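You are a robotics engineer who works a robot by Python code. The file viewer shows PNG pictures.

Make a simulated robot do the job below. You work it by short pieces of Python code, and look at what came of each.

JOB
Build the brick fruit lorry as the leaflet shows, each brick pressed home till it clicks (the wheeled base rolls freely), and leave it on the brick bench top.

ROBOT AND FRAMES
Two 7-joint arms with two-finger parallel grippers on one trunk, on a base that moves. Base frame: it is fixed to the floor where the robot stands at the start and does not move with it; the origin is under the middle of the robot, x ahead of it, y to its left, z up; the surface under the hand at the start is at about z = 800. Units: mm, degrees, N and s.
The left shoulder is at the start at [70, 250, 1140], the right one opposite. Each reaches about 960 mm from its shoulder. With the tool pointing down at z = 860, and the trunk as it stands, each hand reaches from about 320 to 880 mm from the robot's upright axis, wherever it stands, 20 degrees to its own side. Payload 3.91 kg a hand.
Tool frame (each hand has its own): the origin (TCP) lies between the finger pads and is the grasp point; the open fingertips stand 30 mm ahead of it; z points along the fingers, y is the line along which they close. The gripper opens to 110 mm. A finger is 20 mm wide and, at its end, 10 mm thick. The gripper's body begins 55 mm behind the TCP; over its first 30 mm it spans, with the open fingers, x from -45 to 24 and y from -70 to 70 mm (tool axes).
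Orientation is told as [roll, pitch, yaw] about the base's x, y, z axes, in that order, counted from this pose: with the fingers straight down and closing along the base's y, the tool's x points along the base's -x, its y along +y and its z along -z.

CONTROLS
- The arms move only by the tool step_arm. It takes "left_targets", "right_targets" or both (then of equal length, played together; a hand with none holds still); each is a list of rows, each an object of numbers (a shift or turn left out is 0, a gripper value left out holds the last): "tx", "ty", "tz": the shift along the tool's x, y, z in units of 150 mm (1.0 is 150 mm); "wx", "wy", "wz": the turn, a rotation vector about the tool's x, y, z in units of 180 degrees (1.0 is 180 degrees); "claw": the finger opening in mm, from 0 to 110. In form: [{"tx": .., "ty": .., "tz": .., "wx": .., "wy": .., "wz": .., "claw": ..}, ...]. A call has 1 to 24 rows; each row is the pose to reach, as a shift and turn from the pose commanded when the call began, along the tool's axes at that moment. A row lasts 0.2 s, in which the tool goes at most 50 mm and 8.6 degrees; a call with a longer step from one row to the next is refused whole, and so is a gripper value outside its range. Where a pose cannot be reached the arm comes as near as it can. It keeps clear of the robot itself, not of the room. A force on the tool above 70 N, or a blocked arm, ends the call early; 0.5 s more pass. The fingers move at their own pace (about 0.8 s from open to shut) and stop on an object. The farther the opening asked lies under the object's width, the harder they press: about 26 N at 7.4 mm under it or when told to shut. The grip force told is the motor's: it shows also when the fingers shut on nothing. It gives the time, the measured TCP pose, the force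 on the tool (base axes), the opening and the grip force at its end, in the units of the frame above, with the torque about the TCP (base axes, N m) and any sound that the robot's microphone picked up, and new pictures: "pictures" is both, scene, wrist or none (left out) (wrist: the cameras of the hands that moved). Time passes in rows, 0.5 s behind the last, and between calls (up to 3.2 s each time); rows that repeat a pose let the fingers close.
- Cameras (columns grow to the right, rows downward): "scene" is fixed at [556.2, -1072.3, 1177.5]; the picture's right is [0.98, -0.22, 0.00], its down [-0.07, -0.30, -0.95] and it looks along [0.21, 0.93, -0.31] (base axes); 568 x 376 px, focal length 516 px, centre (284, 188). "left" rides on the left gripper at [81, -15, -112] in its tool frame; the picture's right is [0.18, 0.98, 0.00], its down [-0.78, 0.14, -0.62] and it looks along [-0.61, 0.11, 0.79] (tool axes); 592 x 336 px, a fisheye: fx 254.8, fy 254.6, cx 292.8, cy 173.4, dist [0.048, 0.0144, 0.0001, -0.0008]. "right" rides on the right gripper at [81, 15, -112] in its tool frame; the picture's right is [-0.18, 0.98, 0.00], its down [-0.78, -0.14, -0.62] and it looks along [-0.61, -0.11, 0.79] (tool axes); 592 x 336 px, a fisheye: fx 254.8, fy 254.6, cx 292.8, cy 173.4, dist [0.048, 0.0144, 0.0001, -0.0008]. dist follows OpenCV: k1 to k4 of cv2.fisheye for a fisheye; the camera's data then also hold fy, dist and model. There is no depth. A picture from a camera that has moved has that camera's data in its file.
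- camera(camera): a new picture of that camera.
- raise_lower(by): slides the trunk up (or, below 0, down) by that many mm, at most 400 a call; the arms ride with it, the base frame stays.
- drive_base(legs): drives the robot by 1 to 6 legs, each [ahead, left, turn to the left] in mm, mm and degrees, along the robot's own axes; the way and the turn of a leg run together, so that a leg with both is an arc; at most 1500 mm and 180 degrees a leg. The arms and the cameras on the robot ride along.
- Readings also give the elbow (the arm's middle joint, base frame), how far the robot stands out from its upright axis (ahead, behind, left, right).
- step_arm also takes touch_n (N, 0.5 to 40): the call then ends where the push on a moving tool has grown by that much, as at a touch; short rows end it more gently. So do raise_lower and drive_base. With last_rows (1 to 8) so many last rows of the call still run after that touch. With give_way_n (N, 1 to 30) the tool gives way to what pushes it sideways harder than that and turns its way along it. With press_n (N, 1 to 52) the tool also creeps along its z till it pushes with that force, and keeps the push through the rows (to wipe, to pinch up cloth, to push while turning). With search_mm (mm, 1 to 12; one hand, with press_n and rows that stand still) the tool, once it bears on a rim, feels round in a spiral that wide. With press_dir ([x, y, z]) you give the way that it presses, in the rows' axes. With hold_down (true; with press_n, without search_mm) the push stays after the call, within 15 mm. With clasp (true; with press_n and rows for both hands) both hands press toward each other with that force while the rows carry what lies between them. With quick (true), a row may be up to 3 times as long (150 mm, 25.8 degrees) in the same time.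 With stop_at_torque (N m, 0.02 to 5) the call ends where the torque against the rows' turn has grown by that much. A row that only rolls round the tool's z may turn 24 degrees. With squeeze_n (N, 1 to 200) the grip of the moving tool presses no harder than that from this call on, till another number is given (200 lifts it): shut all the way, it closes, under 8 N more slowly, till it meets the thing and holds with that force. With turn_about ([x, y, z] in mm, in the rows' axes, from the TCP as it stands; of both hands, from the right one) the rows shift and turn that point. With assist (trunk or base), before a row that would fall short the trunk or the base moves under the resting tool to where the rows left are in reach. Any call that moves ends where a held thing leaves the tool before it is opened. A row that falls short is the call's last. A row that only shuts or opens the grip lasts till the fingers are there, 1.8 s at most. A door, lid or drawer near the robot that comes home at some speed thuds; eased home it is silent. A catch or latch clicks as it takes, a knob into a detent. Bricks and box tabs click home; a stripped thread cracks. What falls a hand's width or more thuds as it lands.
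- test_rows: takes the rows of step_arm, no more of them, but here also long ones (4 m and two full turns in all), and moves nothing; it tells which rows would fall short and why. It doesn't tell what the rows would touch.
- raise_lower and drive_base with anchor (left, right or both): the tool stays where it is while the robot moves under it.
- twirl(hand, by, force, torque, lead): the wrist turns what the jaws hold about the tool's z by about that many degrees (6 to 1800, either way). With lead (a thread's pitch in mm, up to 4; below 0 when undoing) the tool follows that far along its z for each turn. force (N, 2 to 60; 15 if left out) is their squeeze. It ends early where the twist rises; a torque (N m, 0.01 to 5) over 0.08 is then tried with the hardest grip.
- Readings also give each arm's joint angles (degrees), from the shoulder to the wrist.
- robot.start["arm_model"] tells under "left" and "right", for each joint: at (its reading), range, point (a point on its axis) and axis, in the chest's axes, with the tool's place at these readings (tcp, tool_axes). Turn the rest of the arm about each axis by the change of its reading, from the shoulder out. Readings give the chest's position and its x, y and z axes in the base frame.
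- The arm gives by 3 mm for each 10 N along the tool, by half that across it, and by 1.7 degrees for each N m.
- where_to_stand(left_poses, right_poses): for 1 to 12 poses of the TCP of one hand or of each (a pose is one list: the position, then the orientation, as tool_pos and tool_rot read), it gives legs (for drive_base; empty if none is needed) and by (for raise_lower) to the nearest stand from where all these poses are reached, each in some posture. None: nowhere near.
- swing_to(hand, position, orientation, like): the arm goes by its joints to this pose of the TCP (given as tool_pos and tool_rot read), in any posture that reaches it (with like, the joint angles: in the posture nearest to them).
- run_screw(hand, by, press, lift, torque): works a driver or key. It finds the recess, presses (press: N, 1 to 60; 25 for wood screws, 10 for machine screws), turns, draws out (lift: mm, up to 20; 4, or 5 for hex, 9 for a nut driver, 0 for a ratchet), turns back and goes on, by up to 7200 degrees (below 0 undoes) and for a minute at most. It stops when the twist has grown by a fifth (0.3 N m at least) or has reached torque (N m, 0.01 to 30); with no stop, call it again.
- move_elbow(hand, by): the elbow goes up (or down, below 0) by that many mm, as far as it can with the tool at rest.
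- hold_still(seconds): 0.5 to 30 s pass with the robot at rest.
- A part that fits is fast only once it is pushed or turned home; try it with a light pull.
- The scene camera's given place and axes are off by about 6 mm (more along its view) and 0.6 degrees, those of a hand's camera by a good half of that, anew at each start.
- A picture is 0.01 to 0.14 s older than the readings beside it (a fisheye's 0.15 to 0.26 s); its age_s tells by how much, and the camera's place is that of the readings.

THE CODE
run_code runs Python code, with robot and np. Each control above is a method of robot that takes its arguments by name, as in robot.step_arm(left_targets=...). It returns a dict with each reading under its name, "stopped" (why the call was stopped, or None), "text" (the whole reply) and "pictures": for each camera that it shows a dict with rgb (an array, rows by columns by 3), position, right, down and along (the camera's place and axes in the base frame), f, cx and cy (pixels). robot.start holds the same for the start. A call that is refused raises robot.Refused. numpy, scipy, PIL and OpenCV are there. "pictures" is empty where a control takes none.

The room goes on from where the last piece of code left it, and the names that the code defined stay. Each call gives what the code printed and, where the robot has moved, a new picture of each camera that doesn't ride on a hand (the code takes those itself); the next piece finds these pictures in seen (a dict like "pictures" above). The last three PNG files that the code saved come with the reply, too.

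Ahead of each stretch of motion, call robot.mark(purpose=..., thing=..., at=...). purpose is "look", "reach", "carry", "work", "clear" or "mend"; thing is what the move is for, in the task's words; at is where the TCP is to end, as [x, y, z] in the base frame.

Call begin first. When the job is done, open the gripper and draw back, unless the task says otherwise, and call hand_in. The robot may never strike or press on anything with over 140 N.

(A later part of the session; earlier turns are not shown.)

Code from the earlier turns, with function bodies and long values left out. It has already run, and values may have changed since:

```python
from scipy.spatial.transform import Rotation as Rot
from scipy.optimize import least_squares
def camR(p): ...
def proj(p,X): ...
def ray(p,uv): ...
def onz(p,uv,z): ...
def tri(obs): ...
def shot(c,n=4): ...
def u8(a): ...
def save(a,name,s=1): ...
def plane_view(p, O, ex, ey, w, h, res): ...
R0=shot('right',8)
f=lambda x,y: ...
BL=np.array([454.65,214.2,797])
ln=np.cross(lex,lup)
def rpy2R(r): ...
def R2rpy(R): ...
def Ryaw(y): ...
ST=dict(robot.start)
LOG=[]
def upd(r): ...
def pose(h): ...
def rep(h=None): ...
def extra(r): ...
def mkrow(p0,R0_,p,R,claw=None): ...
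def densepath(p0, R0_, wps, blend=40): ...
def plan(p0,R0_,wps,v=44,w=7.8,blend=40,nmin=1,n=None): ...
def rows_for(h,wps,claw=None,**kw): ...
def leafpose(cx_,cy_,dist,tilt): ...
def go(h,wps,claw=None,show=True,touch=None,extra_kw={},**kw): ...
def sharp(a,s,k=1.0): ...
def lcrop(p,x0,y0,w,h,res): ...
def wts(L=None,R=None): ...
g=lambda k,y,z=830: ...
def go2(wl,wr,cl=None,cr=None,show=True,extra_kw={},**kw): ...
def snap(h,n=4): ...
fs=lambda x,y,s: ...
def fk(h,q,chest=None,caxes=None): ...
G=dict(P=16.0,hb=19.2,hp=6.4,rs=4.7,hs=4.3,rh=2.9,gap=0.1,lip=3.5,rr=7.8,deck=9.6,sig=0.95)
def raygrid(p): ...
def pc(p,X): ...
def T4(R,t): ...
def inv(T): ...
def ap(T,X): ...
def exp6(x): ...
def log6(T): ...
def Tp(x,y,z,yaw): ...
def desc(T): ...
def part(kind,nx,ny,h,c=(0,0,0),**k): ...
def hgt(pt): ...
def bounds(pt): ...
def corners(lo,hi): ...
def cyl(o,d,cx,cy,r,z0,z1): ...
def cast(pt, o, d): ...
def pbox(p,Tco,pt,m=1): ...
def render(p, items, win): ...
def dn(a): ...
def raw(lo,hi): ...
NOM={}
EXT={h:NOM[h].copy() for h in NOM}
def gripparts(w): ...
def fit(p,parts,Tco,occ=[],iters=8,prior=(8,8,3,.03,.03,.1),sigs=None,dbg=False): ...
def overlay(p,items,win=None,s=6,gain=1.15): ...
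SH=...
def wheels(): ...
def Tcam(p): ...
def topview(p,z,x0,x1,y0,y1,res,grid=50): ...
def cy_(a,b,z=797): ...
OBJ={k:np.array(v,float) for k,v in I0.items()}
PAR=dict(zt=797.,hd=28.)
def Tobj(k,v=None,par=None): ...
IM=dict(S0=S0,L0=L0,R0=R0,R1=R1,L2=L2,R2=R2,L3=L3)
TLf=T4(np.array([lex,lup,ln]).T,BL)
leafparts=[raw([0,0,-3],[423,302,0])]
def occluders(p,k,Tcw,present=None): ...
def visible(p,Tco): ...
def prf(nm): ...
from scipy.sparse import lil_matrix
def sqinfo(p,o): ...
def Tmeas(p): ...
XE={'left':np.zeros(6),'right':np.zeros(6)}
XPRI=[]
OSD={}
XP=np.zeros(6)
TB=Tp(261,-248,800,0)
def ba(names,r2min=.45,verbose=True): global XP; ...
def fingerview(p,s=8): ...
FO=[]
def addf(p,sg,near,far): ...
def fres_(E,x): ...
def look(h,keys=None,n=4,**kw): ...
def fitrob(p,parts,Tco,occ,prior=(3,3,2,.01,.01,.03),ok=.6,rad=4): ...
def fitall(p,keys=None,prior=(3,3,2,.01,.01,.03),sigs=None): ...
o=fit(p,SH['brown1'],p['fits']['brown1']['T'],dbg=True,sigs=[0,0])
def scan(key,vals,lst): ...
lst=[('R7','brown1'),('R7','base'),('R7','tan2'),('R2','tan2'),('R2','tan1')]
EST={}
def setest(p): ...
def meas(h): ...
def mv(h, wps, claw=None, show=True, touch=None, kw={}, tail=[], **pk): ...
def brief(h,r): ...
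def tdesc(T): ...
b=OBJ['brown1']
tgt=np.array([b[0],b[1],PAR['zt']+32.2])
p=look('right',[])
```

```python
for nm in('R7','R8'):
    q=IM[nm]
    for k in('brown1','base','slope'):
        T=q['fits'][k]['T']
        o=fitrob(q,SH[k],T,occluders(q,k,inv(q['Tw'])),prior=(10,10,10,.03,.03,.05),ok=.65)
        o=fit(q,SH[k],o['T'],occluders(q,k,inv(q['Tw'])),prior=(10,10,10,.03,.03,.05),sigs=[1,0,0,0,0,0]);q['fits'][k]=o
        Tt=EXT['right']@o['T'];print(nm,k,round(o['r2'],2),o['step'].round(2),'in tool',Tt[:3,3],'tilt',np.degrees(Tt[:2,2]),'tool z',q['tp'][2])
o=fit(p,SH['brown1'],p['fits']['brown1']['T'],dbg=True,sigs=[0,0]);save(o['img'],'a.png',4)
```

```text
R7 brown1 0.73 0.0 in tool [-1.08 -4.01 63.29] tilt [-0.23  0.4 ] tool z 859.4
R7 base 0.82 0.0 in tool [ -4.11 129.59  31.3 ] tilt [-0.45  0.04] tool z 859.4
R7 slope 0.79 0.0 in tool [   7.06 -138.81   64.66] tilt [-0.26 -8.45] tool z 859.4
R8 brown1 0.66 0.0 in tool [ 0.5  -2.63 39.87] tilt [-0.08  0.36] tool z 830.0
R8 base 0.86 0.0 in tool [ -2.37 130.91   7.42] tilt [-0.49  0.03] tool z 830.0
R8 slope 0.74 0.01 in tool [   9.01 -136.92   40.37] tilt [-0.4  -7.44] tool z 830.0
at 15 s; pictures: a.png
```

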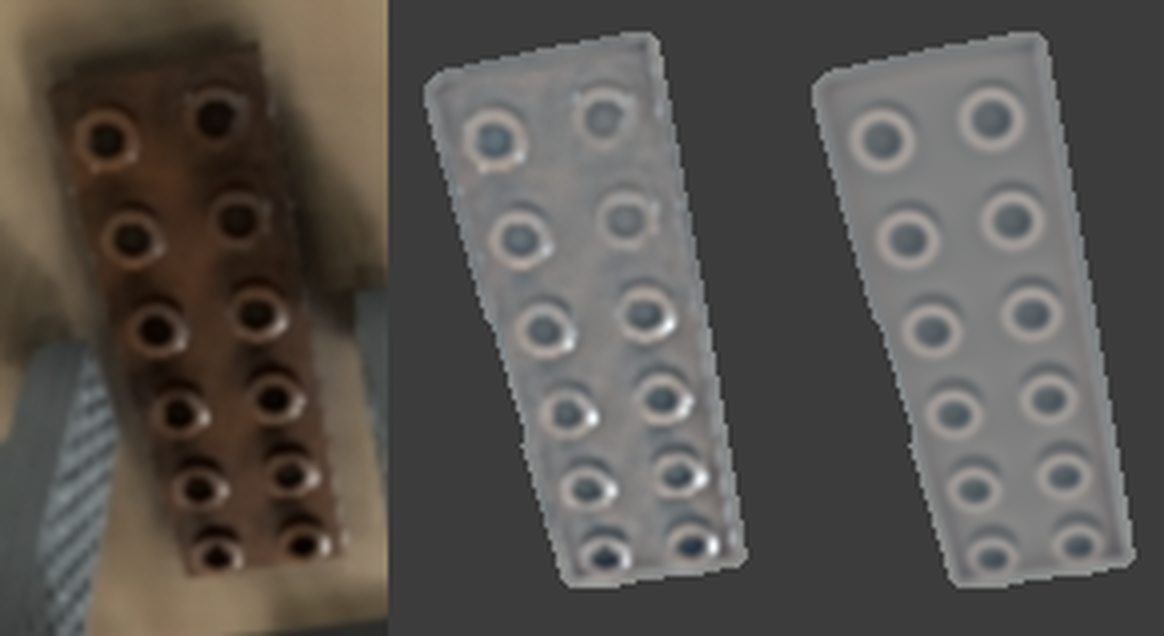

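```python
for i in range(3):
    r=robot.camera(camera='right');q=r['pictures']['right'];print(r['text'][:600],q['position'],q['age_s'],np.abs(q['rgb'].astype(float)-p['rgb']).mean())
print(p['position'],p['age_s'])
q=dict(p);q['rgb']=shot('right',4)['rgb']
for k in('brown1','base'):
    o=fitrob(q,SH[k],p['fits'][k]['T'],occluders(q,k,inv(q['Tw'])),prior=(10,10,10,.03,.03,.05),ok=.65)
    o=fit(q,SH[k],o['T'],occluders(q,k,inv(q['Tw'])),prior=(10,10,10,.03,.03,.05),sigs=[1,0,0,0,0,0])
    Tt=EXT['right']@o['T'];print(k,round(o['r2'],2),o['step'].round(2),'in tool',Tt[:3,3],'tilt',np.degrees(Tt[:2,2]))
save(q['rgb'],'right.png',2)
```

```text
taken [ 722.2 -206.7  942.1] 0.204 5.8859135363041615
taken [ 722.2 -206.7  942.1] 0.204 3.9790996353496353
taken [ 722.2 -206.7  942.1] 0.204 3.8873262213105964
[ 722.2 -206.7  942.1] 0.204
brown1 0.66 0.0 in tool [ 0.5  -2.63 39.87] tilt [-0.08  0.35]
base 0.86 0.0 in tool [ -2.37 130.91   7.42] tilt [-0.49  0.03]
at 15 s; pictures: right.png
```

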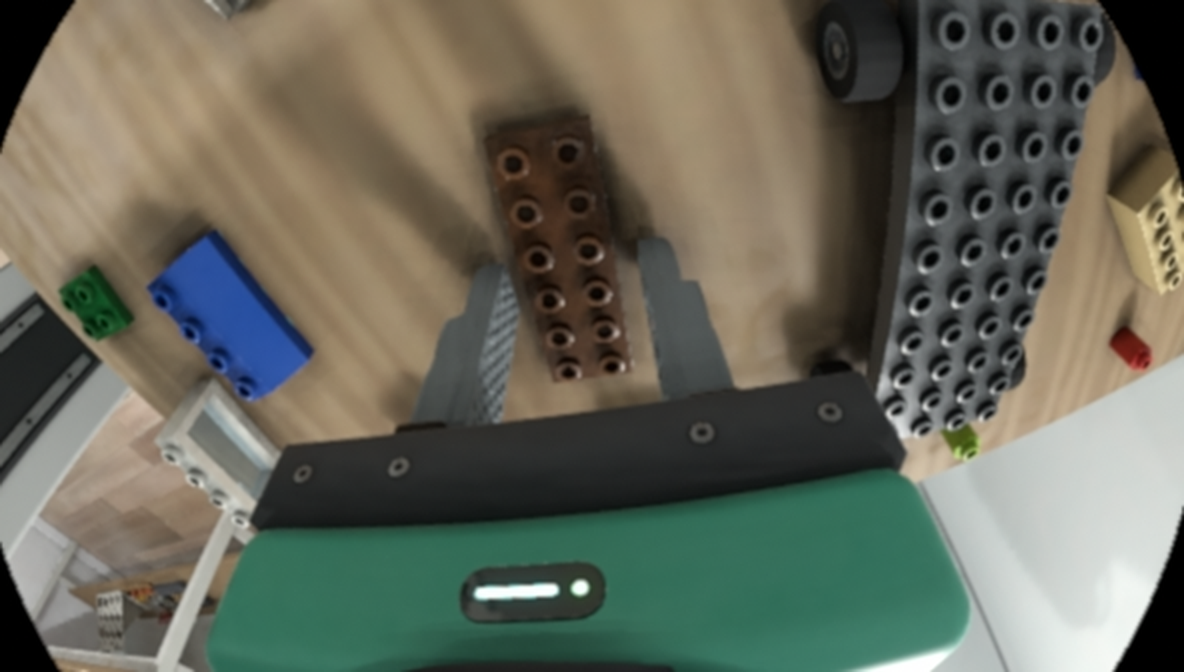

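```python
print(LOG[-1]['text'])
S3=snap('scene');Tcw=inv(IM['S0']['Tw'])
save(overlay(S3,[(Tcw@meas('right'),raw([-10,s*21+min(s,0)*10,-20],[10,s*21+max(s,0)*10,30])) for s in(1,-1)]+[(Tcw@Tobj('brown1'),SH['brown1'][0])],s=10),'a.png')
EST['right']=T4(Ryaw(-96.48),[700.4,-284.99,827.84])
mv('right',[([700.4,-284.99,832.0],Ryaw(-96.48))],tail=[42])
q=snap('right')
for k in('brown1','base'):
    o=fitrob(q,SH[k],T4(np.eye(3),inv(EXT['right'])[:3,:3]@[0,0,-6])@p['fits'][k]['T'],occluders(p,k,inv(p['Tw'])),prior=(10,10,10,.03,.03,.05),ok=.65)
    o=fit(q,SH[k],o['T'],occluders(p,k,inv(p['Tw'])),prior=(10,10,10,.03,.03,.05),sigs=[1,0,0,0,0,0])
    Tt=EXT['right']@o['T'];print(k,round(o['r2'],2),o['step'].round(2),'in tool',Tt[:3,3],'tilt',np.degrees(Tt[:2,2]))
```

```text
time_s: 15.4
left_tool_pos: [666.4, 52.7, 1160.4]
left_tool_rot: [0.1, 0.2, 14.2]
left_contact_force: [0.6, 0.0, 0.8]
left_wrist_torque: [0.0, 0.02, 0.03]
left_width: 110.2
left_grasp_force: 0.1
left_joint angles: [99.3, 56.1, -89.6, 127.0, -80.9, 93.3, -103.7]
left_elbow: [474.2, 368.8, 1329.9]
right_tool_pos: [699.8, -286.3, 830.0]
right_tool_rot: [0.0, -0.1, -96.5]
right_contact_force: [1.5, -2.0, 6.1]
right_wrist_torque: [0.01, 0.14, -0.01]
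right_width: 41.7
right_grasp_force: 0.1
right_joint angles: [59.4, 35.1, -97.6, 111.9, -123.6, 77.3, 7.8]
right_elbow: [688.2, -646.0, 1116.2]
right joints allow a turn about the tool's z of: [200.0, -200.0]
trunk travel left (down, up): [-725.0, 215.0]
robot x, y, heading: [258.6, -246.1, 8.9]
stands out: [498.0, 290.0, 640.0, 535.0]
chest position: [263.0, -241.6, 1288.2]
chest axes: [[0.9876, 0.1572, -0.0034], [-0.1572, 0.9876, -0.0005], [0.0033, 0.001, 1.0]]
r pos [699.0, -286.9, 831.7] [0.0, -0.1, -96.5] F [-0.3, -0.5, -0.5] T [0.01, -0.04, 0.02] w 41.7 g 0.1 t 16.1 stop: None
brown1 0.66 0.02 in tool [ 0.64 -2.32 34.91] tilt [-0.17  0.4 ]
base 0.87 0.0 in tool [ -2.29 131.21   2.53] tilt [-0.49 -0.03]
at 16 s; pictures: scene, a.png
```

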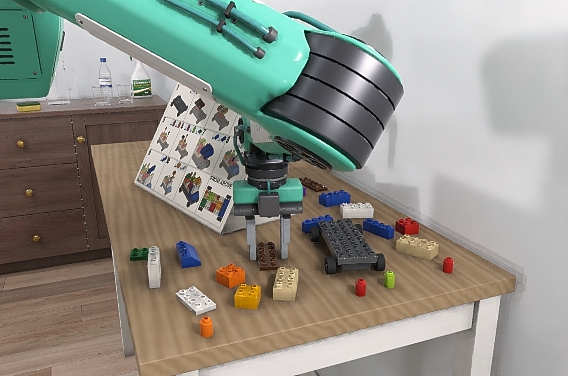

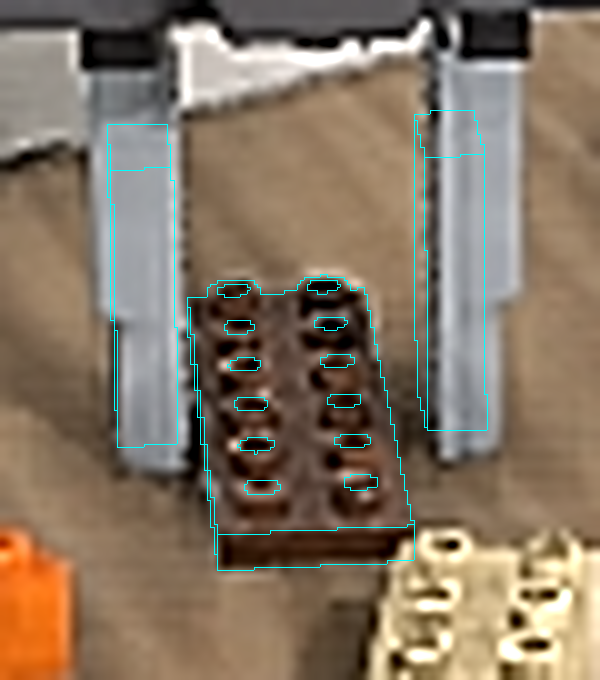

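```python
p['stale']=1;IM['R7']['stale']=1
mv('right',[([699.0,-284.99,832.0],Ryaw(-96.48))],tail=[34,27,27,27])
q=snap('right',6);q['Tw']=p['Tw'];q['fits']={}
for k in('brown1','base'):
    o=fitrob(q,SH[k],T4(np.eye(3),inv(EXT['right'])[:3,:3]@[0,1.5,-5])@p['fits'][k]['T'],occluders(p,k,inv(p['Tw'])),prior=(10,10,10,.03,.03,.05),ok=.65)
    o=fit(q,SH[k],o['T'],occluders(p,k,inv(p['Tw'])),prior=(10,10,10,.03,.03,.05),sigs=[1,0,0,0,0,0]);q['fits'][k]=o
    Tt=EXT['right']@o['T'];print(k,round(o['r2'],2),o['step'].round(2),'in tool',Tt[:3,3],'tilt',np.degrees(Tt[:2,2]),'yaw',np.degrees(np.arctan2(Tt[1,0],Tt[0,0])))
save(overlay(q,[(q['fits']['brown1']['T'],SH['brown1'][0])],win=(220,50,350,195),s=7),'a.png')
```

```text
r pos [697.6, -285.5, 831.6] [0.0, -0.3, -96.6] F [-0.4, 1.1, 0.6] T [0.01, 0.01, 0.01] w 31.2 g 12.6 t 17.5 stop: None
brown1 0.66 0.0 in tool [ 1.37 -0.61 35.3 ] tilt [-0.45  0.76] yaw 0.15925552019109782
base 0.86 0.0 in tool [ -2.32 132.35   3.24] tilt [-0.57 -0.03] yaw -2.023228979056469
at 18 s; pictures: scene, a.png
```

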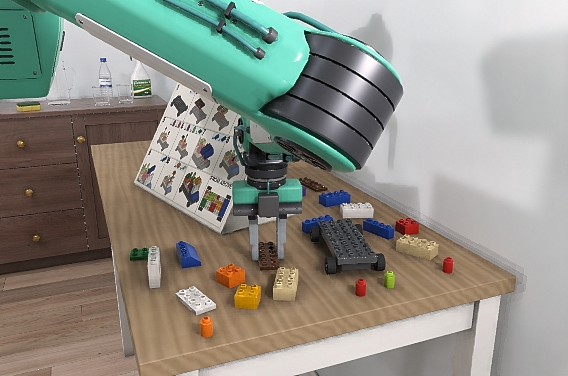

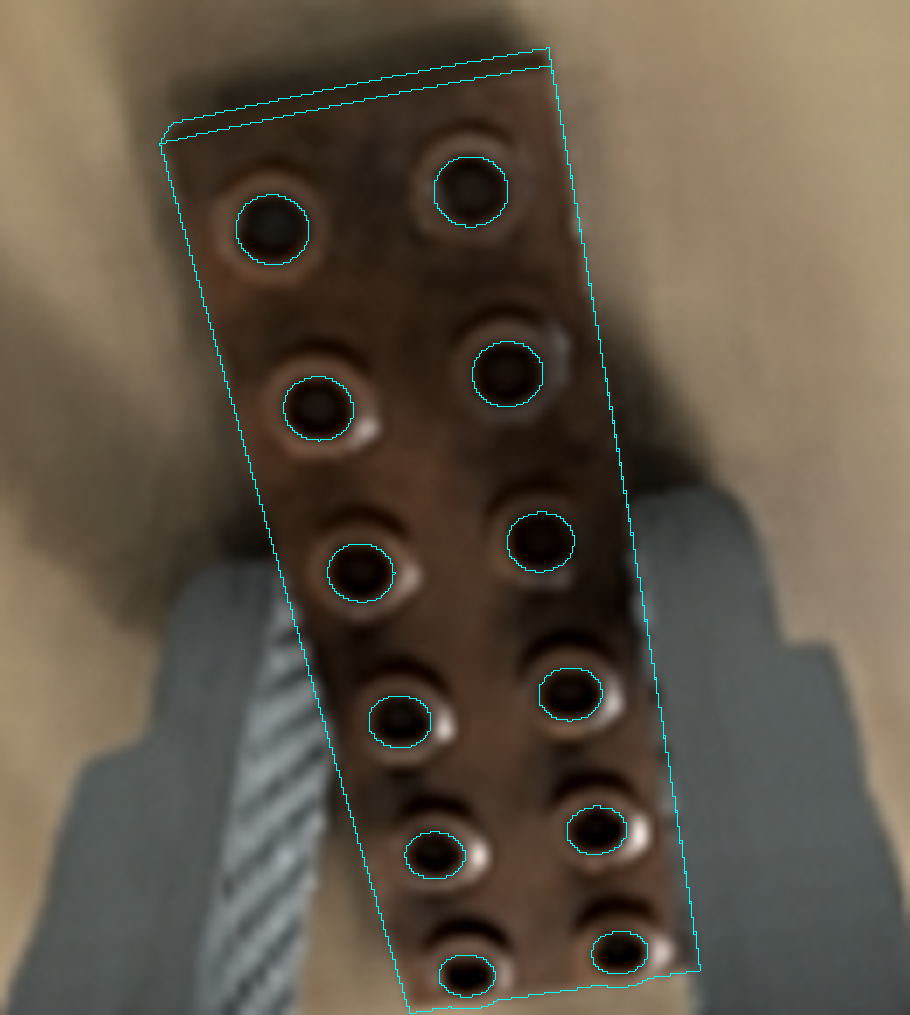

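```python
src=None
IM['R9']=q;q['nm']='R9';q['Tw']=Tmeas(q)@EXT['right']
HY=[('right',q['fits']['brown1']['T'].copy(),'x')];held1=q['fits'].pop('brown1')
for nm in('R1','L2','R2','L3'): IM[nm]['sn']=np.r_[1.5,1.5,1.,np.radians([.12,.12,.3])]
IM['R7']['sn']=np.r_[3,3,4.,np.radians([.12,.12,.2])];IM['R8']['sn']=np.r_[2,2,9.,np.radians([.12,.12,.2])]
SN=np.r_[.7,.7,.5,np.radians([.1,.1,.1])]
def ba(names=None,r2min=.5,verbose=True):
    global XP
    from scipy.optimize._numdiff import approx_derivative,group_columns
    names=names or list(IM);NG=20
    facs=[(nm,k,o,sqinfo(IM[nm],o),inv(o['Tm'])) for nm in names for k,o in IM[nm]['fits'].items() if o['r2']>r2min and k in OBJ and not o.get('bad')]
    ks=sorted({f_[1] for f_ in facs});io={k:NG+3*i for i,k in enumerate(ks)};n0=NG+3*len(ks);ii={nm:n0+6*i for i,nm in enumerate(names)}
    x0=np.r_[PAR['zt'],PAR['hd'],XE['left'],XE['right'],XP,np.concatenate([OBJ[k] for k in ks]),np.concatenate([IM[nm].get('dx',np.zeros(6)) for nm in names])]
    TM={nm:(Tmeas(IM[nm]) if 'hand' in IM[nm] else Tcam(IM[nm])) for nm in names}
    def cams(x):
        E={'left':NOM['left']@exp6(x[2:8]),'right':NOM['right']@exp6(x[8:14])};Tpre=TB@exp6(x[14:20])@inv(TB);C={}
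        for nm in names:
            p=IM[nm];T=TM[nm]@exp6(x[ii[nm]:ii[nm]+6])
            if 'hand' in p: T=T@E[p['hand']]
            C[nm]=Tpre@T if p.get('pre') or 'hand' not in p else T
        return E,C
    def fres(x,C):
        par=dict(zt=x[0],hd=x[1]);TO={k:Tobj(k,x[io[k]:io[k]+3],par) for k in ks};Ci={nm:inv(C[nm]) for nm in C}
        Ts=np.array([Ti@Ci[nm]@TO[k] for nm,k,o,S,Ti in facs]);e=np.c_[Ts[:,:3,3],Rot.from_matrix(Ts[:,:3,:3]).as_rotvec()]
        return np.einsum('nij,nj->ni',SA,e)
    SA=np.array([f_[3] for f_ in facs])
    def res(x):
        E,C=cams(x);r=[(fres(x,C)*wt[:,None]).ravel(),x[2:14]/np.tile(np.r_[[2.5,2.5,4],np.radians([.3]*3)],2),x[14:20]/np.r_[4,4,.5,np.radians([.1,.1,.4])]]
        r+=[x[ii[nm]:ii[nm]+6]/(IM[nm].get('sn',SN) if 'hand' in IM[nm] else np.r_[[6.]*3,np.radians([.5]*3)]) for nm in names]
        r+=[fn(E,x) for fn in XPRI]
        return np.concatenate(r)
    wt=np.ones(len(facs));x=x0.copy()
    m=len(res(x));sp=lil_matrix((m,len(x)),dtype=int)
    for j,(nm,k,o,S,Ti) in enumerate(facs):
        sp[6*j:6*j+6,:NG]=1;sp[6*j:6*j+6,io[k]:io[k]+3]=1;sp[6*j:6*j+6,ii[nm]:ii[nm]+6]=1
    b=6*len(facs);sp[b:b+18,:NG]=1;b+=18
    for nm in names: sp[b:b+6,ii[nm]:ii[nm]+6]=1;b+=6
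    if b<m: sp[b:,:NG]=1
    grp=group_columns(sp)
    for it in range(5):
        if it>0: e=np.linalg.norm(fres(x,cams(x)[1]),axis=1);wt=1/np.sqrt(1+(e/2.5)**2)
        J=approx_derivative(res,x,method='2-point',abs_step=1e-5,sparsity=(sp,grp));Hh=(J.T@J).toarray()+1e-6*np.eye(len(x));x=x-np.linalg.solve(Hh,J.T@res(x))
    sd=np.sqrt(np.diag(np.linalg.inv(Hh)));E,C=cams(x);e=np.linalg.norm(fres(x,C),axis=1)
    PAR.update(zt=x[0],hd=x[1]);XE.update(left=x[2:8],right=x[8:14]);EXT.update(E);XP=x[14:20].copy()
    for k in ks: OBJ[k]=x[io[k]:io[k]+3].copy();OSD[k]=sd[io[k]:io[k]+3]
    for nm in names: IM[nm]['dx']=x[ii[nm]:ii[nm]+6].copy();IM[nm]['Tw']=C[nm]
    if verbose:
        u=np.r_[1,1,1,[57.3]*3]
        print('zt,hd',x[:2],'med e',np.median(e).round(2),'out',[(f_[0],f_[1],round(float(ee),1)) for f_,ee in zip(facs,e) if ee>6],'camL',EXT['left'][:3,3],(x[2:8]*u)[3:],'camR',EXT['right'][:3,3],(x[8:14]*u)[3:])
        if verbose>1:
            for nm in names[-verbose+1:]: print(nm,IM[nm]['dx']*u,'| cam-tool',log6(inv(T4(IM[nm]['tR'],IM[nm]['tp']))@Tcam(IM[nm])@inv(NOM[IM[nm]['hand']]))*u if 'hand' in IM[nm] else '')
def fres_(E,x):
    r=[[(x[0]-800)/.4]]
    for h in('left','right'):
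        e=np.array([pc(R0,ap(inv(E[h]),X))-uv for hh,X,uv in FO if hh==h and (abs(X[1])>50)]);r.append(e.mean(0)/[.6,2.])
    for h,T,ax in HY:
        Tt=E[h]@T;r.append([Tt[1,3]/.2]+([] if ax is None else [np.degrees(Tt[1,0] if ax=='x' else Tt[1,1])/.25]))
    return np.concatenate(r)
XPRI[:]=[fres_]
for nm in('R7','R8'): IM[nm]['fits']['slope']['bad']=1
ba(verbose=0)
for nm in('R7','R8','R9'): fitall(IM[nm],[k for k in OBJ if not(nm=='R9' and k=='brown1')]);prf(nm)
ba(verbose=11);print(XP,fres_(EXT,[PAR['zt']]))
print('held in tool',tdesc(EXT['right']@held1['T']),OBJ['base'])
```

```text
R7 tan2 r2=0.85 d=[0.6, -1.2, -0.9, -0.1]; brown1 r2=0.73 d=[-0.1, 0.1, -0.3, 0.0]; slope r2=0.77 d=[-2.7, -0.8, -2.1, 1.0]; window r2=0.76 d=[-2.4, -1.2, -1.1, -0.3]; green r2=0.86 d=[-1.9, -0.1, -1.7, 0.4]; rround2 r2=0.83 d=[1.4, -1.0, -1.3, -0.3]; base r2=0.83 d=[-0.1, -0.1, -0.1, 0.1]; blue1a r2=0.87 d=[0.3, -0.3, 0.0, -0.2]
R8 tan2 r2=0.86 d=[0.4, -0.7, -0.3, 0.0]; brown1 r2=0.67 d=[-0.3, 0.0, -0.6, 0.0]; slope r2=0.73 d=[-2.1, -0.7, -1.6, 1.2]; window r2=0.85 d=[-2.0, -1.2, -0.8, -0.2]; green r2=0.79 d=[-1.9, -0.1, -1.8, -0.2]; rround2 r2=0.81 d=[1.8, -1.3, -1.4, -0.0]; base r2=0.86 d=[-0.1, -0.1, -0.2, 0.1]
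R9 tan2 r2=0.86 d=[0.6, -1.2, -0.2, -0.2]; slope r2=0.73 d=[-3.0, 0.3, -0.7, 1.0]; window r2=0.83 d=[-3.4, -0.1, 0.1, -0.4]; green r2=0.78 d=[-2.8, 1.1, -0.6, -0.2]; rround2 r2=0.83 d=[1.2, -1.1, -0.7, -0.2]; base r2=0.86 d=[0.5, 0.7, 0.6, -0.0]
zt,hd [799.83  32.1 ] med e 0.9 out [] camL [  84.29  -14.91 -119.01] [-0.35 -0.07 -0.09] camR [  82.15   18.3  -116.82] [0.01 0.12 0.15]
S0 [-0.62 -0.99 -4.63  0.1  -0.19  0.24] | cam-tool 
L0 [-0.21 -0.25 -0.12  0.05 -0.02 -0.02] | cam-tool [-1.37 -0.88  0.29 -0.04 -0.09 -0.02]
R0 [-0.06 -0.    0.01 -0.01  0.    0.02] | cam-tool [ 0.94 -0.09  1.48 -0.06  0.02  0.01]
R1 [ 0.27 -0.82 -0.29 -0.05 -0.01 -0.07] | cam-tool [-0.53 -0.14  1.16 -0.06 -0.09 -0.06]
L2 [ 0.29  0.79  0.13 -0.06 -0.01 -0.08] | cam-tool [-0.25  0.18  1.04  0.01  0.12  0.  ]
R2 [-0.27 -3.46 -0.81  0.09 -0.01  0.26] | cam-tool [-0.19 -1.02  0.78  0.13  0.07  0.05]
L3 [ 0.89  1.06 -0.2   0.   -0.01  0.23] | cam-tool [-1.43  0.98 -1.4   0.09 -0.07  0.01]
R7 [ 0.28 -0.71 -1.21  0.    0.01  0.04] | cam-tool [-0.26 -1.96  1.5  -0.03  0.01 -0.12]
R8 [ 0.33  1.18 -6.11 -0.01  0.   -0.01] | cam-tool [ 0.51 -1.69 -0.18 -0.05  0.04  0.02]
R9 [-0.15  0.9   0.19 -0.03  0.   -0.03] | cam-tool [ 0.4   0.67 -1.41  0.17  0.12 -0.07]
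[ 0.38 -0.97  0.17  0.   -0.    0.  ] [-0.42 -0.1  -0.03 -0.34 -0.1  -0.22  0.22]
held in tool [   2.87   -0.04   32.07   -0.82   -0.4  -179.95] [ 830.83 -301.22   85.57]
at 18 s; pictures: none, as the robot has not moved
```

```python
def plan(p0,R0_,wps,v=44,w=7.8,blend=40,nmin=1,n=None,ease=True):
    Pp,RR=densepath(p0,R0_,wps,blend)
    dp=np.linalg.norm(np.diff(Pp,axis=0),axis=1)
    rr=Rot.from_matrix(np.array(RR));da=np.degrees((rr[:-1].inv()*rr[1:]).magnitude())
    c=np.concatenate([[0],np.cumsum(np.maximum(dp/v,da/w)+1e-9)]);T=c[-1]
    def prof(N):
        s=np.ones(N)
        if not ease: return s
        if N==2: s[1]=.4
        if N>=3: s[0]=.55;s[-1]=.3
        if N>=5: s[-2]=.55;s[-1]=.15
        if N>=9: s[0]=.4;s[1]=.8;s[-3]=.8;s[-2]=.4;s[-1]=.1
        return s
    if n is None:
        n=nmin
        while prof(n).sum()<T: n+=1
    cs=np.cumsum(prof(n));cs=cs/cs[-1]*T;out=[]
    for x in cs:
        j=min(max(np.searchsorted(c,x),1),len(c)-1);a=np.clip((x-c[j-1])/(c[j]-c[j-1]),0,1)
        out.append((Pp[j-1]*(1-a)+Pp[j]*a,RR[j-1]@Rot.from_rotvec(a*Rot.from_matrix(RR[j-1].T@RR[j]).as_rotvec()).as_matrix()))
    return out
def slot(u,v,nu,nv,z): return np.array([(u+nu/2-5)*16,(v+nv/2-2)*16,z])
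SLOT=dict(brown1=slot(0,2,6,2,0),brown2=slot(0,0,6,2,0),tan1=slot(0,0,2,4,6.4),white=slot(2,0,2,4,6.4),tan2=slot(4,0,2,4,6.4),
 orange=slot(0,0,2,2,25.6),lime=slot(2,2,2,2,25.6),red=slot(4,0,2,2,25.6),oround=slot(0,3,1,1,25.6),rround1=slot(5,3,1,1,25.6),
 green=slot(0,0,2,2,44.8),rround2=slot(4,0,1,1,44.8),lround=slot(2,3,1,1,44.8),blue24=slot(6,0,2,4,0),slope=slot(8,0,2,4,0),
 blue1b=slot(6,0,1,4,19.2),window=slot(7,0,1,4,19.2),blue1a=slot(6,0,1,4,38.4),wplate=slot(6,0,2,4,57.6),yellow=slot(6,1,2,2,64))
PLACED=[];HELD={}
def lorryparts():
    out=[SH['base'][0]]
    for k in PLACED: q=dict(SH[k][0]);q['c']=SLOT[k].copy();out.append(q)
    return out
LOR=Tobj('base')
def tr(x,y,z): return T4(np.eye(3),[x,y,z])
def wp(T,dz=0): return (T[:3,3]+[0,0,dz],T[:3,:3])
def flat(T):
    # tool pose with z straight down
    return T4(Ryaw(R2rpy(T[:3,:3])[2]),T[:3,3])
def snapheld(Tth):
    # brick in the tool: upright, square to the fingers, centred
    y=np.degrees(np.arctan2(Tth[1,0],Tth[0,0]));y=90*np.round(y/90)
    return T4(np.diag([1.,-1,-1])@Rot.from_euler('z',-y,degrees=True).as_matrix(),[Tth[0,3],0,Tth[2,3]])
def gauge(h,p=None,pic=True,hprior=(2,1,.5,.01,.01,.02),n=4,rot=0):
    global LOR
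    k,Tth=HELD[h]
    if p is None: p=snap(h,n)
    Tct=inv(EXT[h]);Tcw=Tct@inv(EST[h]);Th=Tct@Tth;Tl=Tcw@LOR;lp=lorryparts()
    oth=[(Tcw@Tobj(j),SH[j][0]) for j in OBJ if j not in PLACED and j!=k and j!='base' and np.linalg.norm(OBJ[j][:2]-LOR[:2,3])<170 and (Tcw@Tobj(j))[2,3]>40]
    oh=fit(p,SH[k],Th,occ=[],prior=hprior,sigs=[1.5,0,0,0,0])
    if oh is not None and oh['r2']>.45: Th=oh['T']
    ol=fitrob(p,lp,Tl,[(Th,SH[k][0])]+[(Tl,q) for q in wheels()]+oth,prior=(3,3,2,.004,.004,.03))
    ol=fit(p,lp,ol['T'],[(Th,SH[k][0])]+[(ol['T'],q) for q in wheels()]+oth,prior=(3,3,2,.004,.004,.03),sigs=[0,0]);Tl=ol['T']
    rel=inv(Tl@tr(*SLOT[k]))@Th;d=desc(rel);d[5]=(d[5]+45)%90-45
    print(f"{k}: r2 held {oh['r2'] if oh else -1:.2f} lorry {ol['r2']:.2f} | held in tool",tdesc(EXT[h]@Th)[:5],'| off slot',d)
    p['Tl']=Tl;p['Th']=Th;p['d']=d
    if pic:
        c=pc(p,Th[:3,3]).astype(int);win=(max(c[0]-105,0),0,min(c[0]+105,592),205)
        save(overlay(p,[(Th,SH[k][0])]+[(Tl,q) for q in lp],win=win,s=4,gain=1.25),'a.png')
    GL.append(p);return p
GL=[]
setest(q);HELD['right']=('brown1',snapheld(EXT['right']@held1['T']));print(tdesc(HELD['right'][1]))
def toolat(h,dz,rot=0):
    k,Tth=HELD[h];return LOR@tr(*SLOT[k])@Tp(0,0,dz,rot)@inv(Tth)
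T=toolat('right',8.5);print(tdesc(T))
robot.mark(purpose='carry',thing='brown plate',at=toolat('right',0)[:3,3].tolist())
E=EST['right']
mv('right',[((E[0,3],E[1,3],T[2,3]+28),E[:3,:3]),wp(T,28),wp(T)],tail=[None],v=36,blend=25)
p=gauge('right')
```

```text
[  2.87   0.    32.07   0.     0.   180.  ]
[ 812.18 -334.74  872.5     0.      0.    -94.43]
r pos [811.5, -336.1, 873.3] [0.1, 0.1, -94.4] F [0.0, -0.2, 0.2] T [0.0, 0.02, 0.0] w 31.2 g 13.6 t 19.5 stop: None
brown1: r2 held 0.64 lorry 0.68 | held in tool [ 2.86  0.1  32.09 -0.16 -0.41] | off slot [-2.6   0.49 13.05  0.18 -0.21  0.14]
at 20 s; pictures: scene, a.png
```

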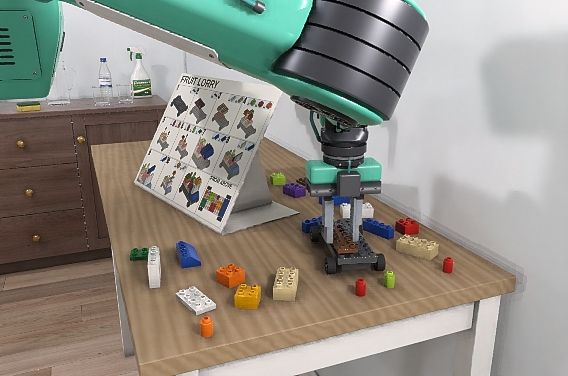

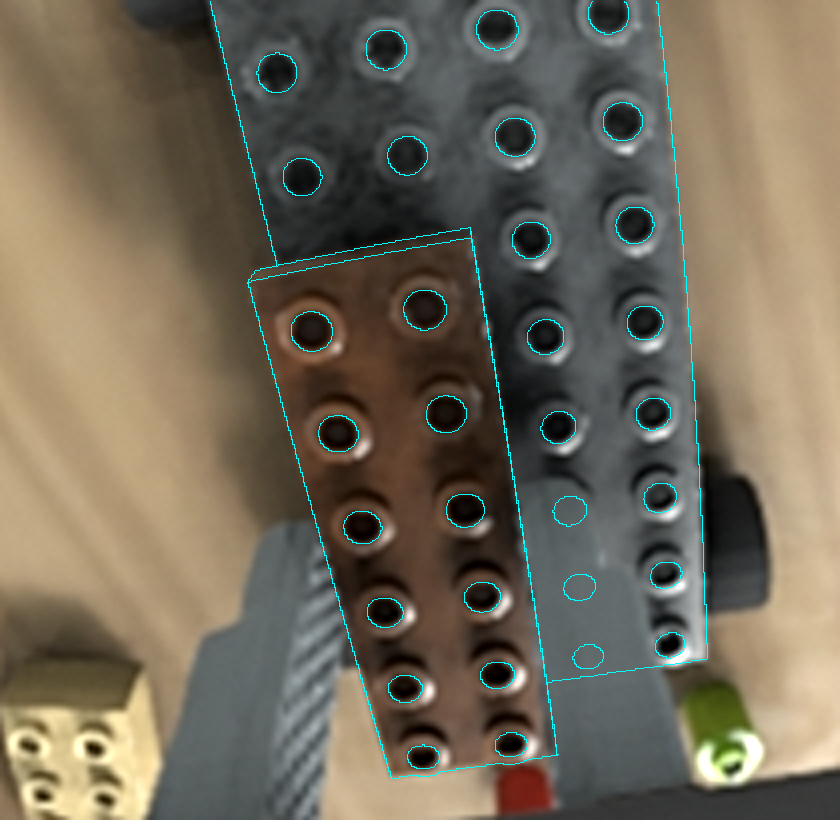

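```python
def nudge(h,d,dz,**kw):
    # d: measured offset from the slot in the lorry's axes; dz: shift along z
    k,Tth=HELD[h];B=EST[h]@Tth;Rl=LOR[:3,:3]
    c=B[:3,3];M=tr(*(c-Rl@[d[0],d[1],0]+[0,0,dz]))@Tp(0,0,0,-d[5])@tr(*-c)
    return M@EST[h]
mv('right',[wp(nudge('right',[-1.2,.4,0,0,0,.1],-2))],tail=[None,None])
p=gauge('right',pic=False)
```

```text
r pos [812.4, -335.3, 871.1] [0.1, 0.1, -94.4] F [-0.4, -0.6, -0.4] T [0.04, 0.0, 0.0] w 31.2 g 13.0 t 20.2 stop: None
brown1: r2 held 0.64 lorry 0.69 | held in tool [ 2.9   0.07 32.02 -0.29 -0.46] | off slot [-0.04 -0.38  8.4   0.18 -0.42  0.08]
at 20 s; pictures: scene
```

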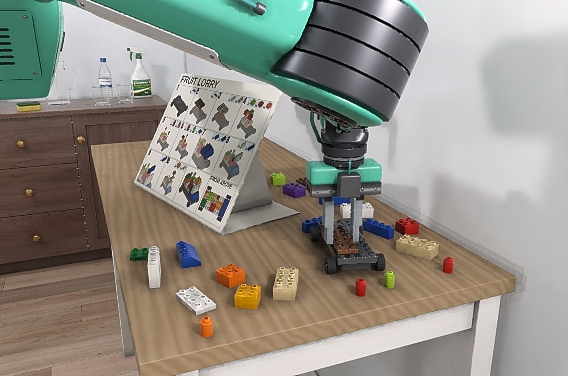

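```python
lp=lorryparts()
for pr in(.001,.05):
    ol=fit(p,lp,p['Tl'],[(p['Th'],SH['brown1'][0])]+[(p['Tl'],q_) for q_ in wheels()],prior=(5,5,5,pr,pr,.03),sigs=[0]*5)
    oh=fit(p,SH['brown1'],p['Th'],[],prior=(5,5,5,pr,pr,.03),sigs=[0]*5)
    print(tdesc(EXT['right']@ol['T']),tdesc(EXT['right']@oh['T']),desc(inv(ol['T']@tr(*SLOT['brown1']))@oh['T']))
robot.mark(purpose='work',thing='brown plate',at=toolat('right',0)[:3,3].tolist())
T=nudge('right',[.3,-.35,0,0,0,.05],-1)
mv('right',[wp(T),wp(T,-7)],v=1.2,ease=False,touch=5,blend=.3)
```

```text
[  34.93   15.7    40.43   -0.11   -0.04 -179.93] [  2.91   0.07  32.    -0.29  -0.47 179.99] [-0.04 -0.39  8.43  0.18 -0.42  0.08]
[  34.93   15.69   40.38   -0.3    -0.03 -179.92] [   3.      0.07   31.86   -0.41   -0.59 -179.98] [ 0.05 -0.38  8.45  0.11 -0.56  0.07]
r pos [812.2, -334.8, 868.5] [0.1, 0.1, -94.4] F [0.1, -0.2, 0.6] T [-0.01, 0.02, 0.02] w 31.2 g 13.1 t 22.1 stop: stopped in row 7 (right hand): the force on the tool changed by as much as was asked; the commanded pose now lies on the row's line, as far along as the tool got
  >> stopped in row 7 (right hand): the force on the tool changed by as much as was asked; the commanded pose now lies on the row's line, as far along as the tool got
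at 22 s; pictures: scene
```

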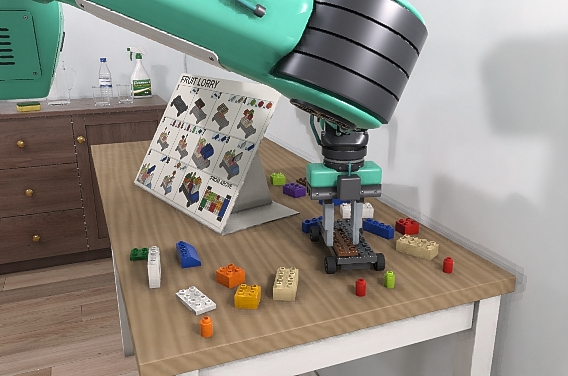

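```python
p=gauge('right');print(tdesc(EXT['right']@p['Tl']))
```

```text
brown1: r2 held 0.63 lorry 0.70 | held in tool [ 2.92  0.06 31.96 -0.27 -0.39] | off slot [-1.38 -0.45  4.45  0.09 -0.34  0.  ]
[  36.29   15.61   36.44   -0.18   -0.05 -179.97]
at 22 s; pictures: a.png
```

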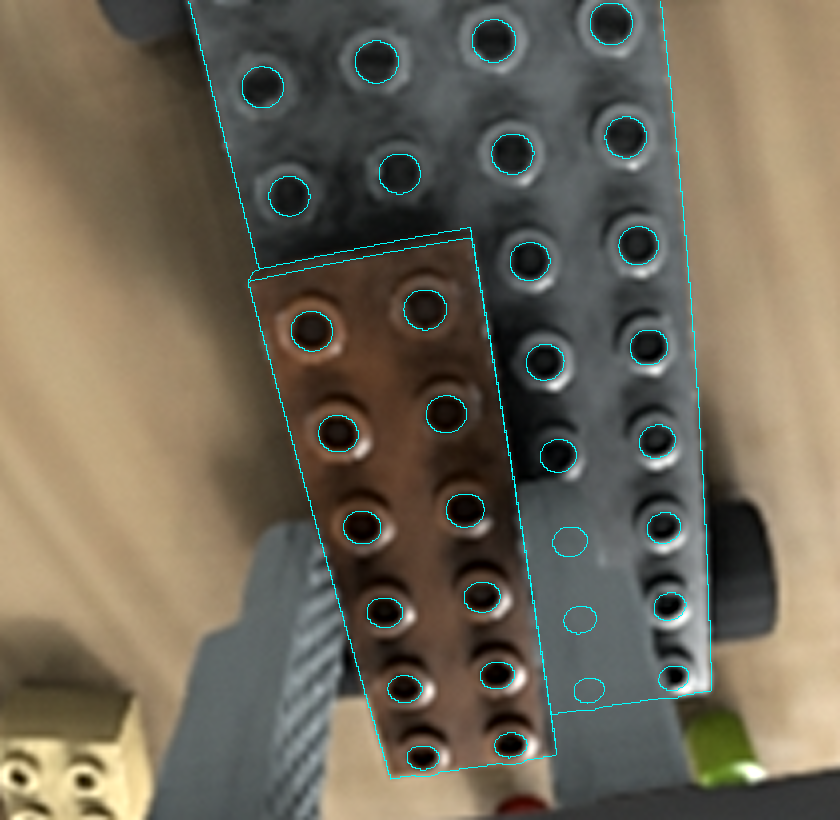

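```python
def locate(p,keys=None,T0=None,verbose=True):
    # camera pose in the map from the still bricks
    h=p['hand'];p['fits']={};p['Tw']=Tmeas(p)@EXT[h] if T0 is None else T0
    Tcw=inv(p['Tw']);held=HELD.get(h)
    for k in keys or OBJ:
        if k=='base' or k in PLACED or any(k==v[0] for v in HELD.values()): continue
        Tco=Tcw@Tobj(k)
        if not visible(p,Tco): continue
        o=fitrob(p,SH[k],Tco,occl(p,k,Tcw))
        if o and o['r2']>.55: p['fits'][k]=o
    fs_=[(sqinfo(p,o),inv(o['Tm']),Tobj(k)) for k,o in p['fits'].items()];TM=Tmeas(p)
    def res(x):
        Ci=inv(TM@exp6(x)@EXT[h]);return np.concatenate([S@log6(Ti@Ci@To) for S,Ti,To in fs_]+[x/np.r_[1.5,1.5,1.5,np.radians([.12]*3)]])
    s=least_squares(res,np.zeros(6),loss='soft_l1',f_scale=2,x_scale=[1,1,1,.002,.002,.002]);p['Tw']=TM@exp6(s.x)@EXT[h]
    if verbose: print('tool',tdesc(TM@exp6(s.x)),'reading',p['tp'],list(p['fits']))
    return p['Tw']
def occl(p,k,Tcw):
    me=Tobj(k);a=ap(Tcw,me[:3,3]);a/=np.linalg.norm(a);out=[];cpos=inv(Tcw)[:3,3]
    if (BL-cpos)@ln<0 and (me[:3,3]-BL)@ln<0: out.append((Tcw@TLf,leafparts[0]))
    near=lambda T,r: np.linalg.norm(np.cross(a,(Tcw@T)[:3,3]))<r and (Tcw@T)[2,3]>30
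    for j in OBJ:
        if j in(k,'base') or j in PLACED or any(j==v[0] for v in HELD.values()): continue
        if near(Tobj(j),110): out.append((Tcw@Tobj(j),SH[j][0]))
    if near(LOR,190): out+=[(Tcw@LOR,q) for q in lorryparts()+wheels()]
    if p['hand'] in HELD: out.append((inv(EXT[p['hand']])@HELD[p['hand']][1],SH[HELD[p['hand']][0]][0]))
    return out
for g_ in GL:
    Tw=locate(g_);print('   lorry',desc(Tw@g_['Tl']))
print(desc(LOR))
```

```text
tool [ 811.78 -337.8   876.33    0.11    0.19  -94.45] reading [ 811.5 -336.1  873.3] ['tan2', 'tan1', 'orange', 'wplate', 'slope', 'window', 'green', 'lround', 'rround2']
   lorry [ 831.38 -301.57  831.47   -0.13   -0.39   85.47]
tool [ 812.86 -335.19  871.86    0.12    0.12  -94.44] reading [ 812.4 -335.3  871.1] ['tan2', 'tan1', 'orange', 'wplate', 'slope', 'window', 'green', 'lround', 'rround2']
   lorry [ 831.31 -301.51  831.55   -0.01   -0.16   85.5 ]
tool [ 812.6  -335.46  868.21    0.15    0.12  -94.46] reading [ 812.2 -334.8  868.5] ['tan2', 'tan1', 'orange', 'wplate', 'slope', 'window', 'green', 'lround', 'rround2']
   lorry [ 831.09 -300.42  831.89    0.03   -0.16   85.51]
[ 830.83 -301.22  831.93    0.      0.     85.57]
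at 22 s; pictures: none, as the robot has not moved
```

```python
setest(GL[-1]);LOR=GL[-1]['Tw']@GL[-1]['Tl'];LOR=Tp(LOR[0,3],LOR[1,3],831.9,desc(LOR)[5])
T=nudge('right',[-1.38,-.45,0,0,0,0],1.0)
mv('right',[wp(EST['right'],1.0),wp(T)],tail=[None,None],n=2,blend=.2)
p=gauge('right',pic=False);Tw=locate(p);print('   lorry',desc(Tw@p['Tl']))
```

```text
r pos [811.5, -332.1, 869.9] [0.1, 0.1, -94.4] F [0.3, -0.6, -0.2] T [0.05, -0.02, 0.01] w 31.2 g 12.9 t 23.5 stop: None
brown1: r2 held 0.63 lorry 0.71 | held in tool [ 2.92  0.06 31.97 -0.29 -0.38] | off slot [-0.37 -0.25  4.77 -0.06 -0.31 -0.11]
tool [ 812.9  -334.08  868.45    0.18    0.15  -94.45] reading [ 811.5 -332.1  869.9] ['tan2', 'tan1', 'orange', 'wplate', 'slope', 'window', 'green', 'lround', 'rround2']
   lorry [ 831.44 -300.    831.79    0.17   -0.22   85.64]
at 24 s; pictures: scene
```

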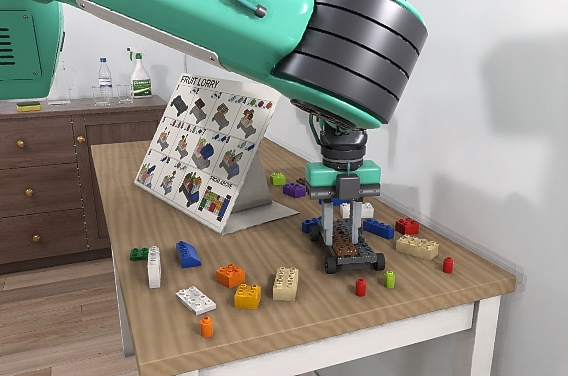

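```python
setest(p)
T=nudge('right',[-.37,-.25,0,0,0,-.05],0)
mv('right',[wp(T),wp(T,-6)],v=.8,ease=False,touch=10,blend=.2)
p=gauge('right',pic=False);Tw=locate(p);print('   lorry',desc(Tw@p['Tl']))
```

```text
r pos [810.7, -332.5, 866.8] [0.2, 0.1, -94.4] F [-0.3, -0.4, 9.1] T [-0.07, 0.01, -0.01] w 31.2 g 12.9 t 25.3 stop: None
brown1: r2 held 0.63 lorry 0.71 | held in tool [ 2.93  0.06 31.94 -0.33 -0.39] | off slot [ 0.08  0.08  3.6  -0.03 -0.22 -0.06]
tool [ 812.08 -332.72  867.15    0.3     0.12  -94.46] reading [ 810.7 -332.5  866.8] ['tan2', 'tan1', 'orange', 'wplate', 'slope', 'window', 'green', 'rround2']
   lorry [ 831.04 -299.15  831.76    0.07   -0.29   85.56]
at 25 s; pictures: scene
```

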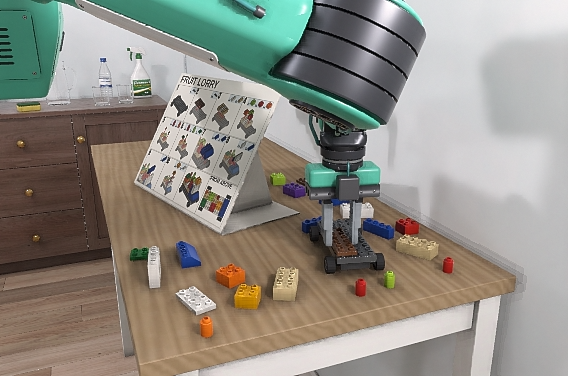

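```python
E=EST['right']
mv('right',[wp(E,-4.5)],claw=24,v=.9,ease=False,touch=16,tail=[None])
p=gauge('right',pic=False,hprior=(2,1,2,.02,.02,.02))
```

```text
r pos [810.8, -331.1, 866.6] [0.0, 0.2, -94.4] F [0.2, -0.1, 18.5] T [-0.07, -0.03, 0.0] w 31.1 g 25.5 t 27.1 stop: None
brown1: r2 held 0.63 lorry 0.71 | held in tool [ 3.    0.05 31.82 -0.45 -0.44] | off slot [ 0.17  0.09  3.34  0.24 -0.47 -0.07]
at 27 s; pictures: scene
```

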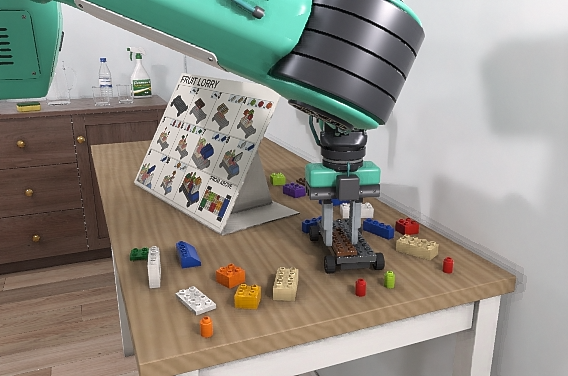

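```python
E=EST['right']
mv('right',[wp(E,-6)],v=1.2,ease=False,touch=18,tail=[None])
p=gauge('right',pic=False,hprior=(2,1,2,.02,.02,.02))
```

```text
r pos [811.4, -329.9, 866.6] [0.3, 0.5, -94.5] F [-3.1, 0.8, 30.5] T [0.01, 0.03, 0.01] w 31.1 g 25.2 t 28.7 stop: None
brown1: r2 held 0.62 lorry 0.59 | held in tool [ 2.95  0.   31.51 -0.43 -0.08] | off slot [ 0.22  0.02  2.61  0.1  -0.84 -0.07]
at 29 s; pictures: scene
```

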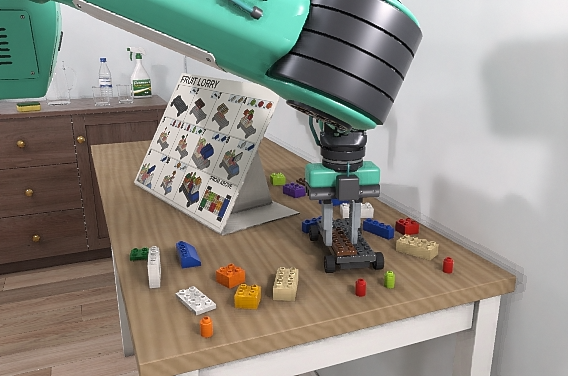

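```python
E=EST['right'].copy();print(tdesc(E));E[2,3]=865.6
robot.mark(purpose='work',thing='brown plate',at=[812,-331,873])
p0,R0_=EST['right'][:3,3],EST['right'][:3,:3]
def rowsabs(h,lst,kw={},show=True):
    # lst: [(T,claw)] in the map frame
    E0=EST[h];m0=meas(h);rows=[mkrow(E0[:3,3],E0[:3,:3],T[:3,3],T[:3,:3],c) for T,c in lst]
    r=upd(robot.step_arm(**{h+'_targets':rows},**kw))
    if r['stopped'] or 'press_n' in kw: m1=meas(h);EST[h]=T4(m1[:3,:3]@m0[:3,:3].T@E0[:3,:3],E0[:3,3]+m1[:3,3]-m0[:3,3])
    else: EST[h]=lst[-1][0].copy()
    if show: brief(h,r)
    return r
up=lambda T,dz: tr(0,0,dz)@T
E2=up(E,14)@tr(2.9,0,0)
rowsabs('right',[(up(E,-7),24),(up(E,-2),24),(E,27),(up(E,.5),36),(up(E,1),36),(up(E,8),36),(E2,36),(E2,6),(E2,6),(E2,6)])
k,Tth=HELD.pop('right')
def check(h,k,dz=0,pic=True,T0=None):
    # brick k and the lorry fitted apart in one picture
    global LOR
    p=snap(h);Tcw=inv(EST[h]@EXT[h]);Tl=Tcw@LOR;pl=[j for j in PLACED if j!=k];lp=[SH['base'][0]]+[dict(SH[j][0],c=SLOT[j]) for j in pl]
    Th=Tl@tr(*SLOT[k])@tr(0,0,dz)
    ol=fitrob(p,lp,Tl,[(Th,SH[k][0])]+[(Tl,q) for q in wheels()],prior=(3,3,2,.004,.004,.03));Tl=ol['T'];Th=Tl@tr(*SLOT[k])@tr(0,0,dz)
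    ol=fit(p,lp,Tl,[(Th,SH[k][0])]+[(Tl,q) for q in wheels()],prior=(3,3,2,.004,.004,.03),sigs=[0,0]);Tl=ol['T']
    oh=fit(p,SH[k],Th,[(Tl,q) for j,q in zip(['base']+pl,lp) if j!='base' and SLOT[j][2]>=SLOT[k][2]],prior=(.5,.5,3,.01,.01,.01),sigs=[1,0,0,0,0])
    if oh: Th=oh['T'];print(k,'r2',round(ol['r2'],2),round(oh['r2'],2),'off slot',desc(inv(Tl@tr(*SLOT[k]))@Th))
    p['Tl']=Tl;p['Th']=Th;W=EST[h]@EXT[h]@Tl;print('lorry',desc(W))
    if pic:
        c=pc(p,Th[:3,3]).astype(int);win=(max(c[0]-105,0),0,min(c[0]+105,592),205)
        save(overlay(p,[(Th,SH[k][0])]+[(Tl,q) for q in lp],win=win,s=4,gain=1.25),'a.png')
    return p
p=check('right','brown1',2.6)
```

```text
[ 812.68 -333.69  851.95    0.18    0.15  -94.4 ]
r pos [811.4, -330.7, 878.9] [0.1, 0.3, -94.4] F [-0.6, -0.1, 0.9] T [0.0, 0.01, 0.0] w 6.1 g 0.0 t 31.6 stop: None
brown1 r2 0.7 0.71 off slot [-0.15  0.05  3.04 -0.15 -0.1  -0.11]
lorry [ 831.75 -298.91  831.64   -0.03   -0.01   85.62]
at 32 s; pictures: scene, a.png
```

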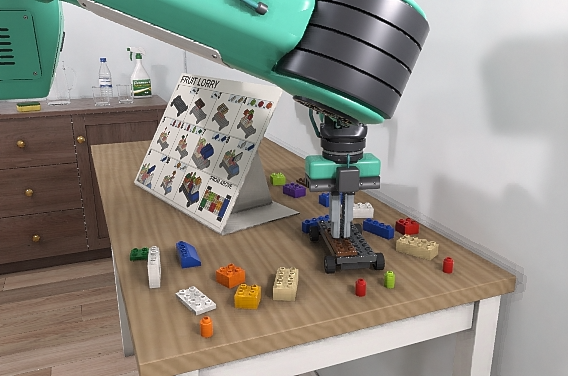

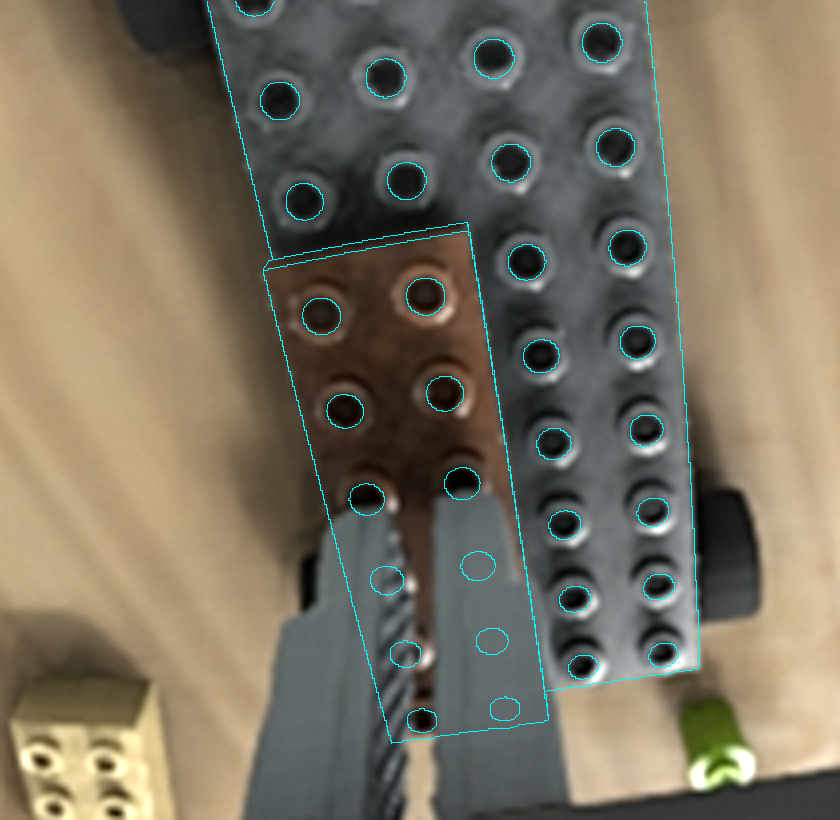

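```python
E=EST['right'].copy()
r=mv('right',[wp(E,-24)],v=3,ease=False,touch=40)
p=check('right','brown1',0.5,pic=False)
```

```text
r pos [812.2, -325.8, 872.9] [0.5, 0.4, -94.2] F [-0.2, -0.2, 37.7] T [-0.11, 0.08, -0.05] w 6.1 g 0.1 t 33.7 stop: None
brown1 r2 0.1 0.11 off slot [ 0.84 -0.58 -0.01  0.19 -0.09 -0.5 ]
lorry [ 829.28 -304.96  822.62    0.01    0.11   85.96]
at 34 s; pictures: scene
```

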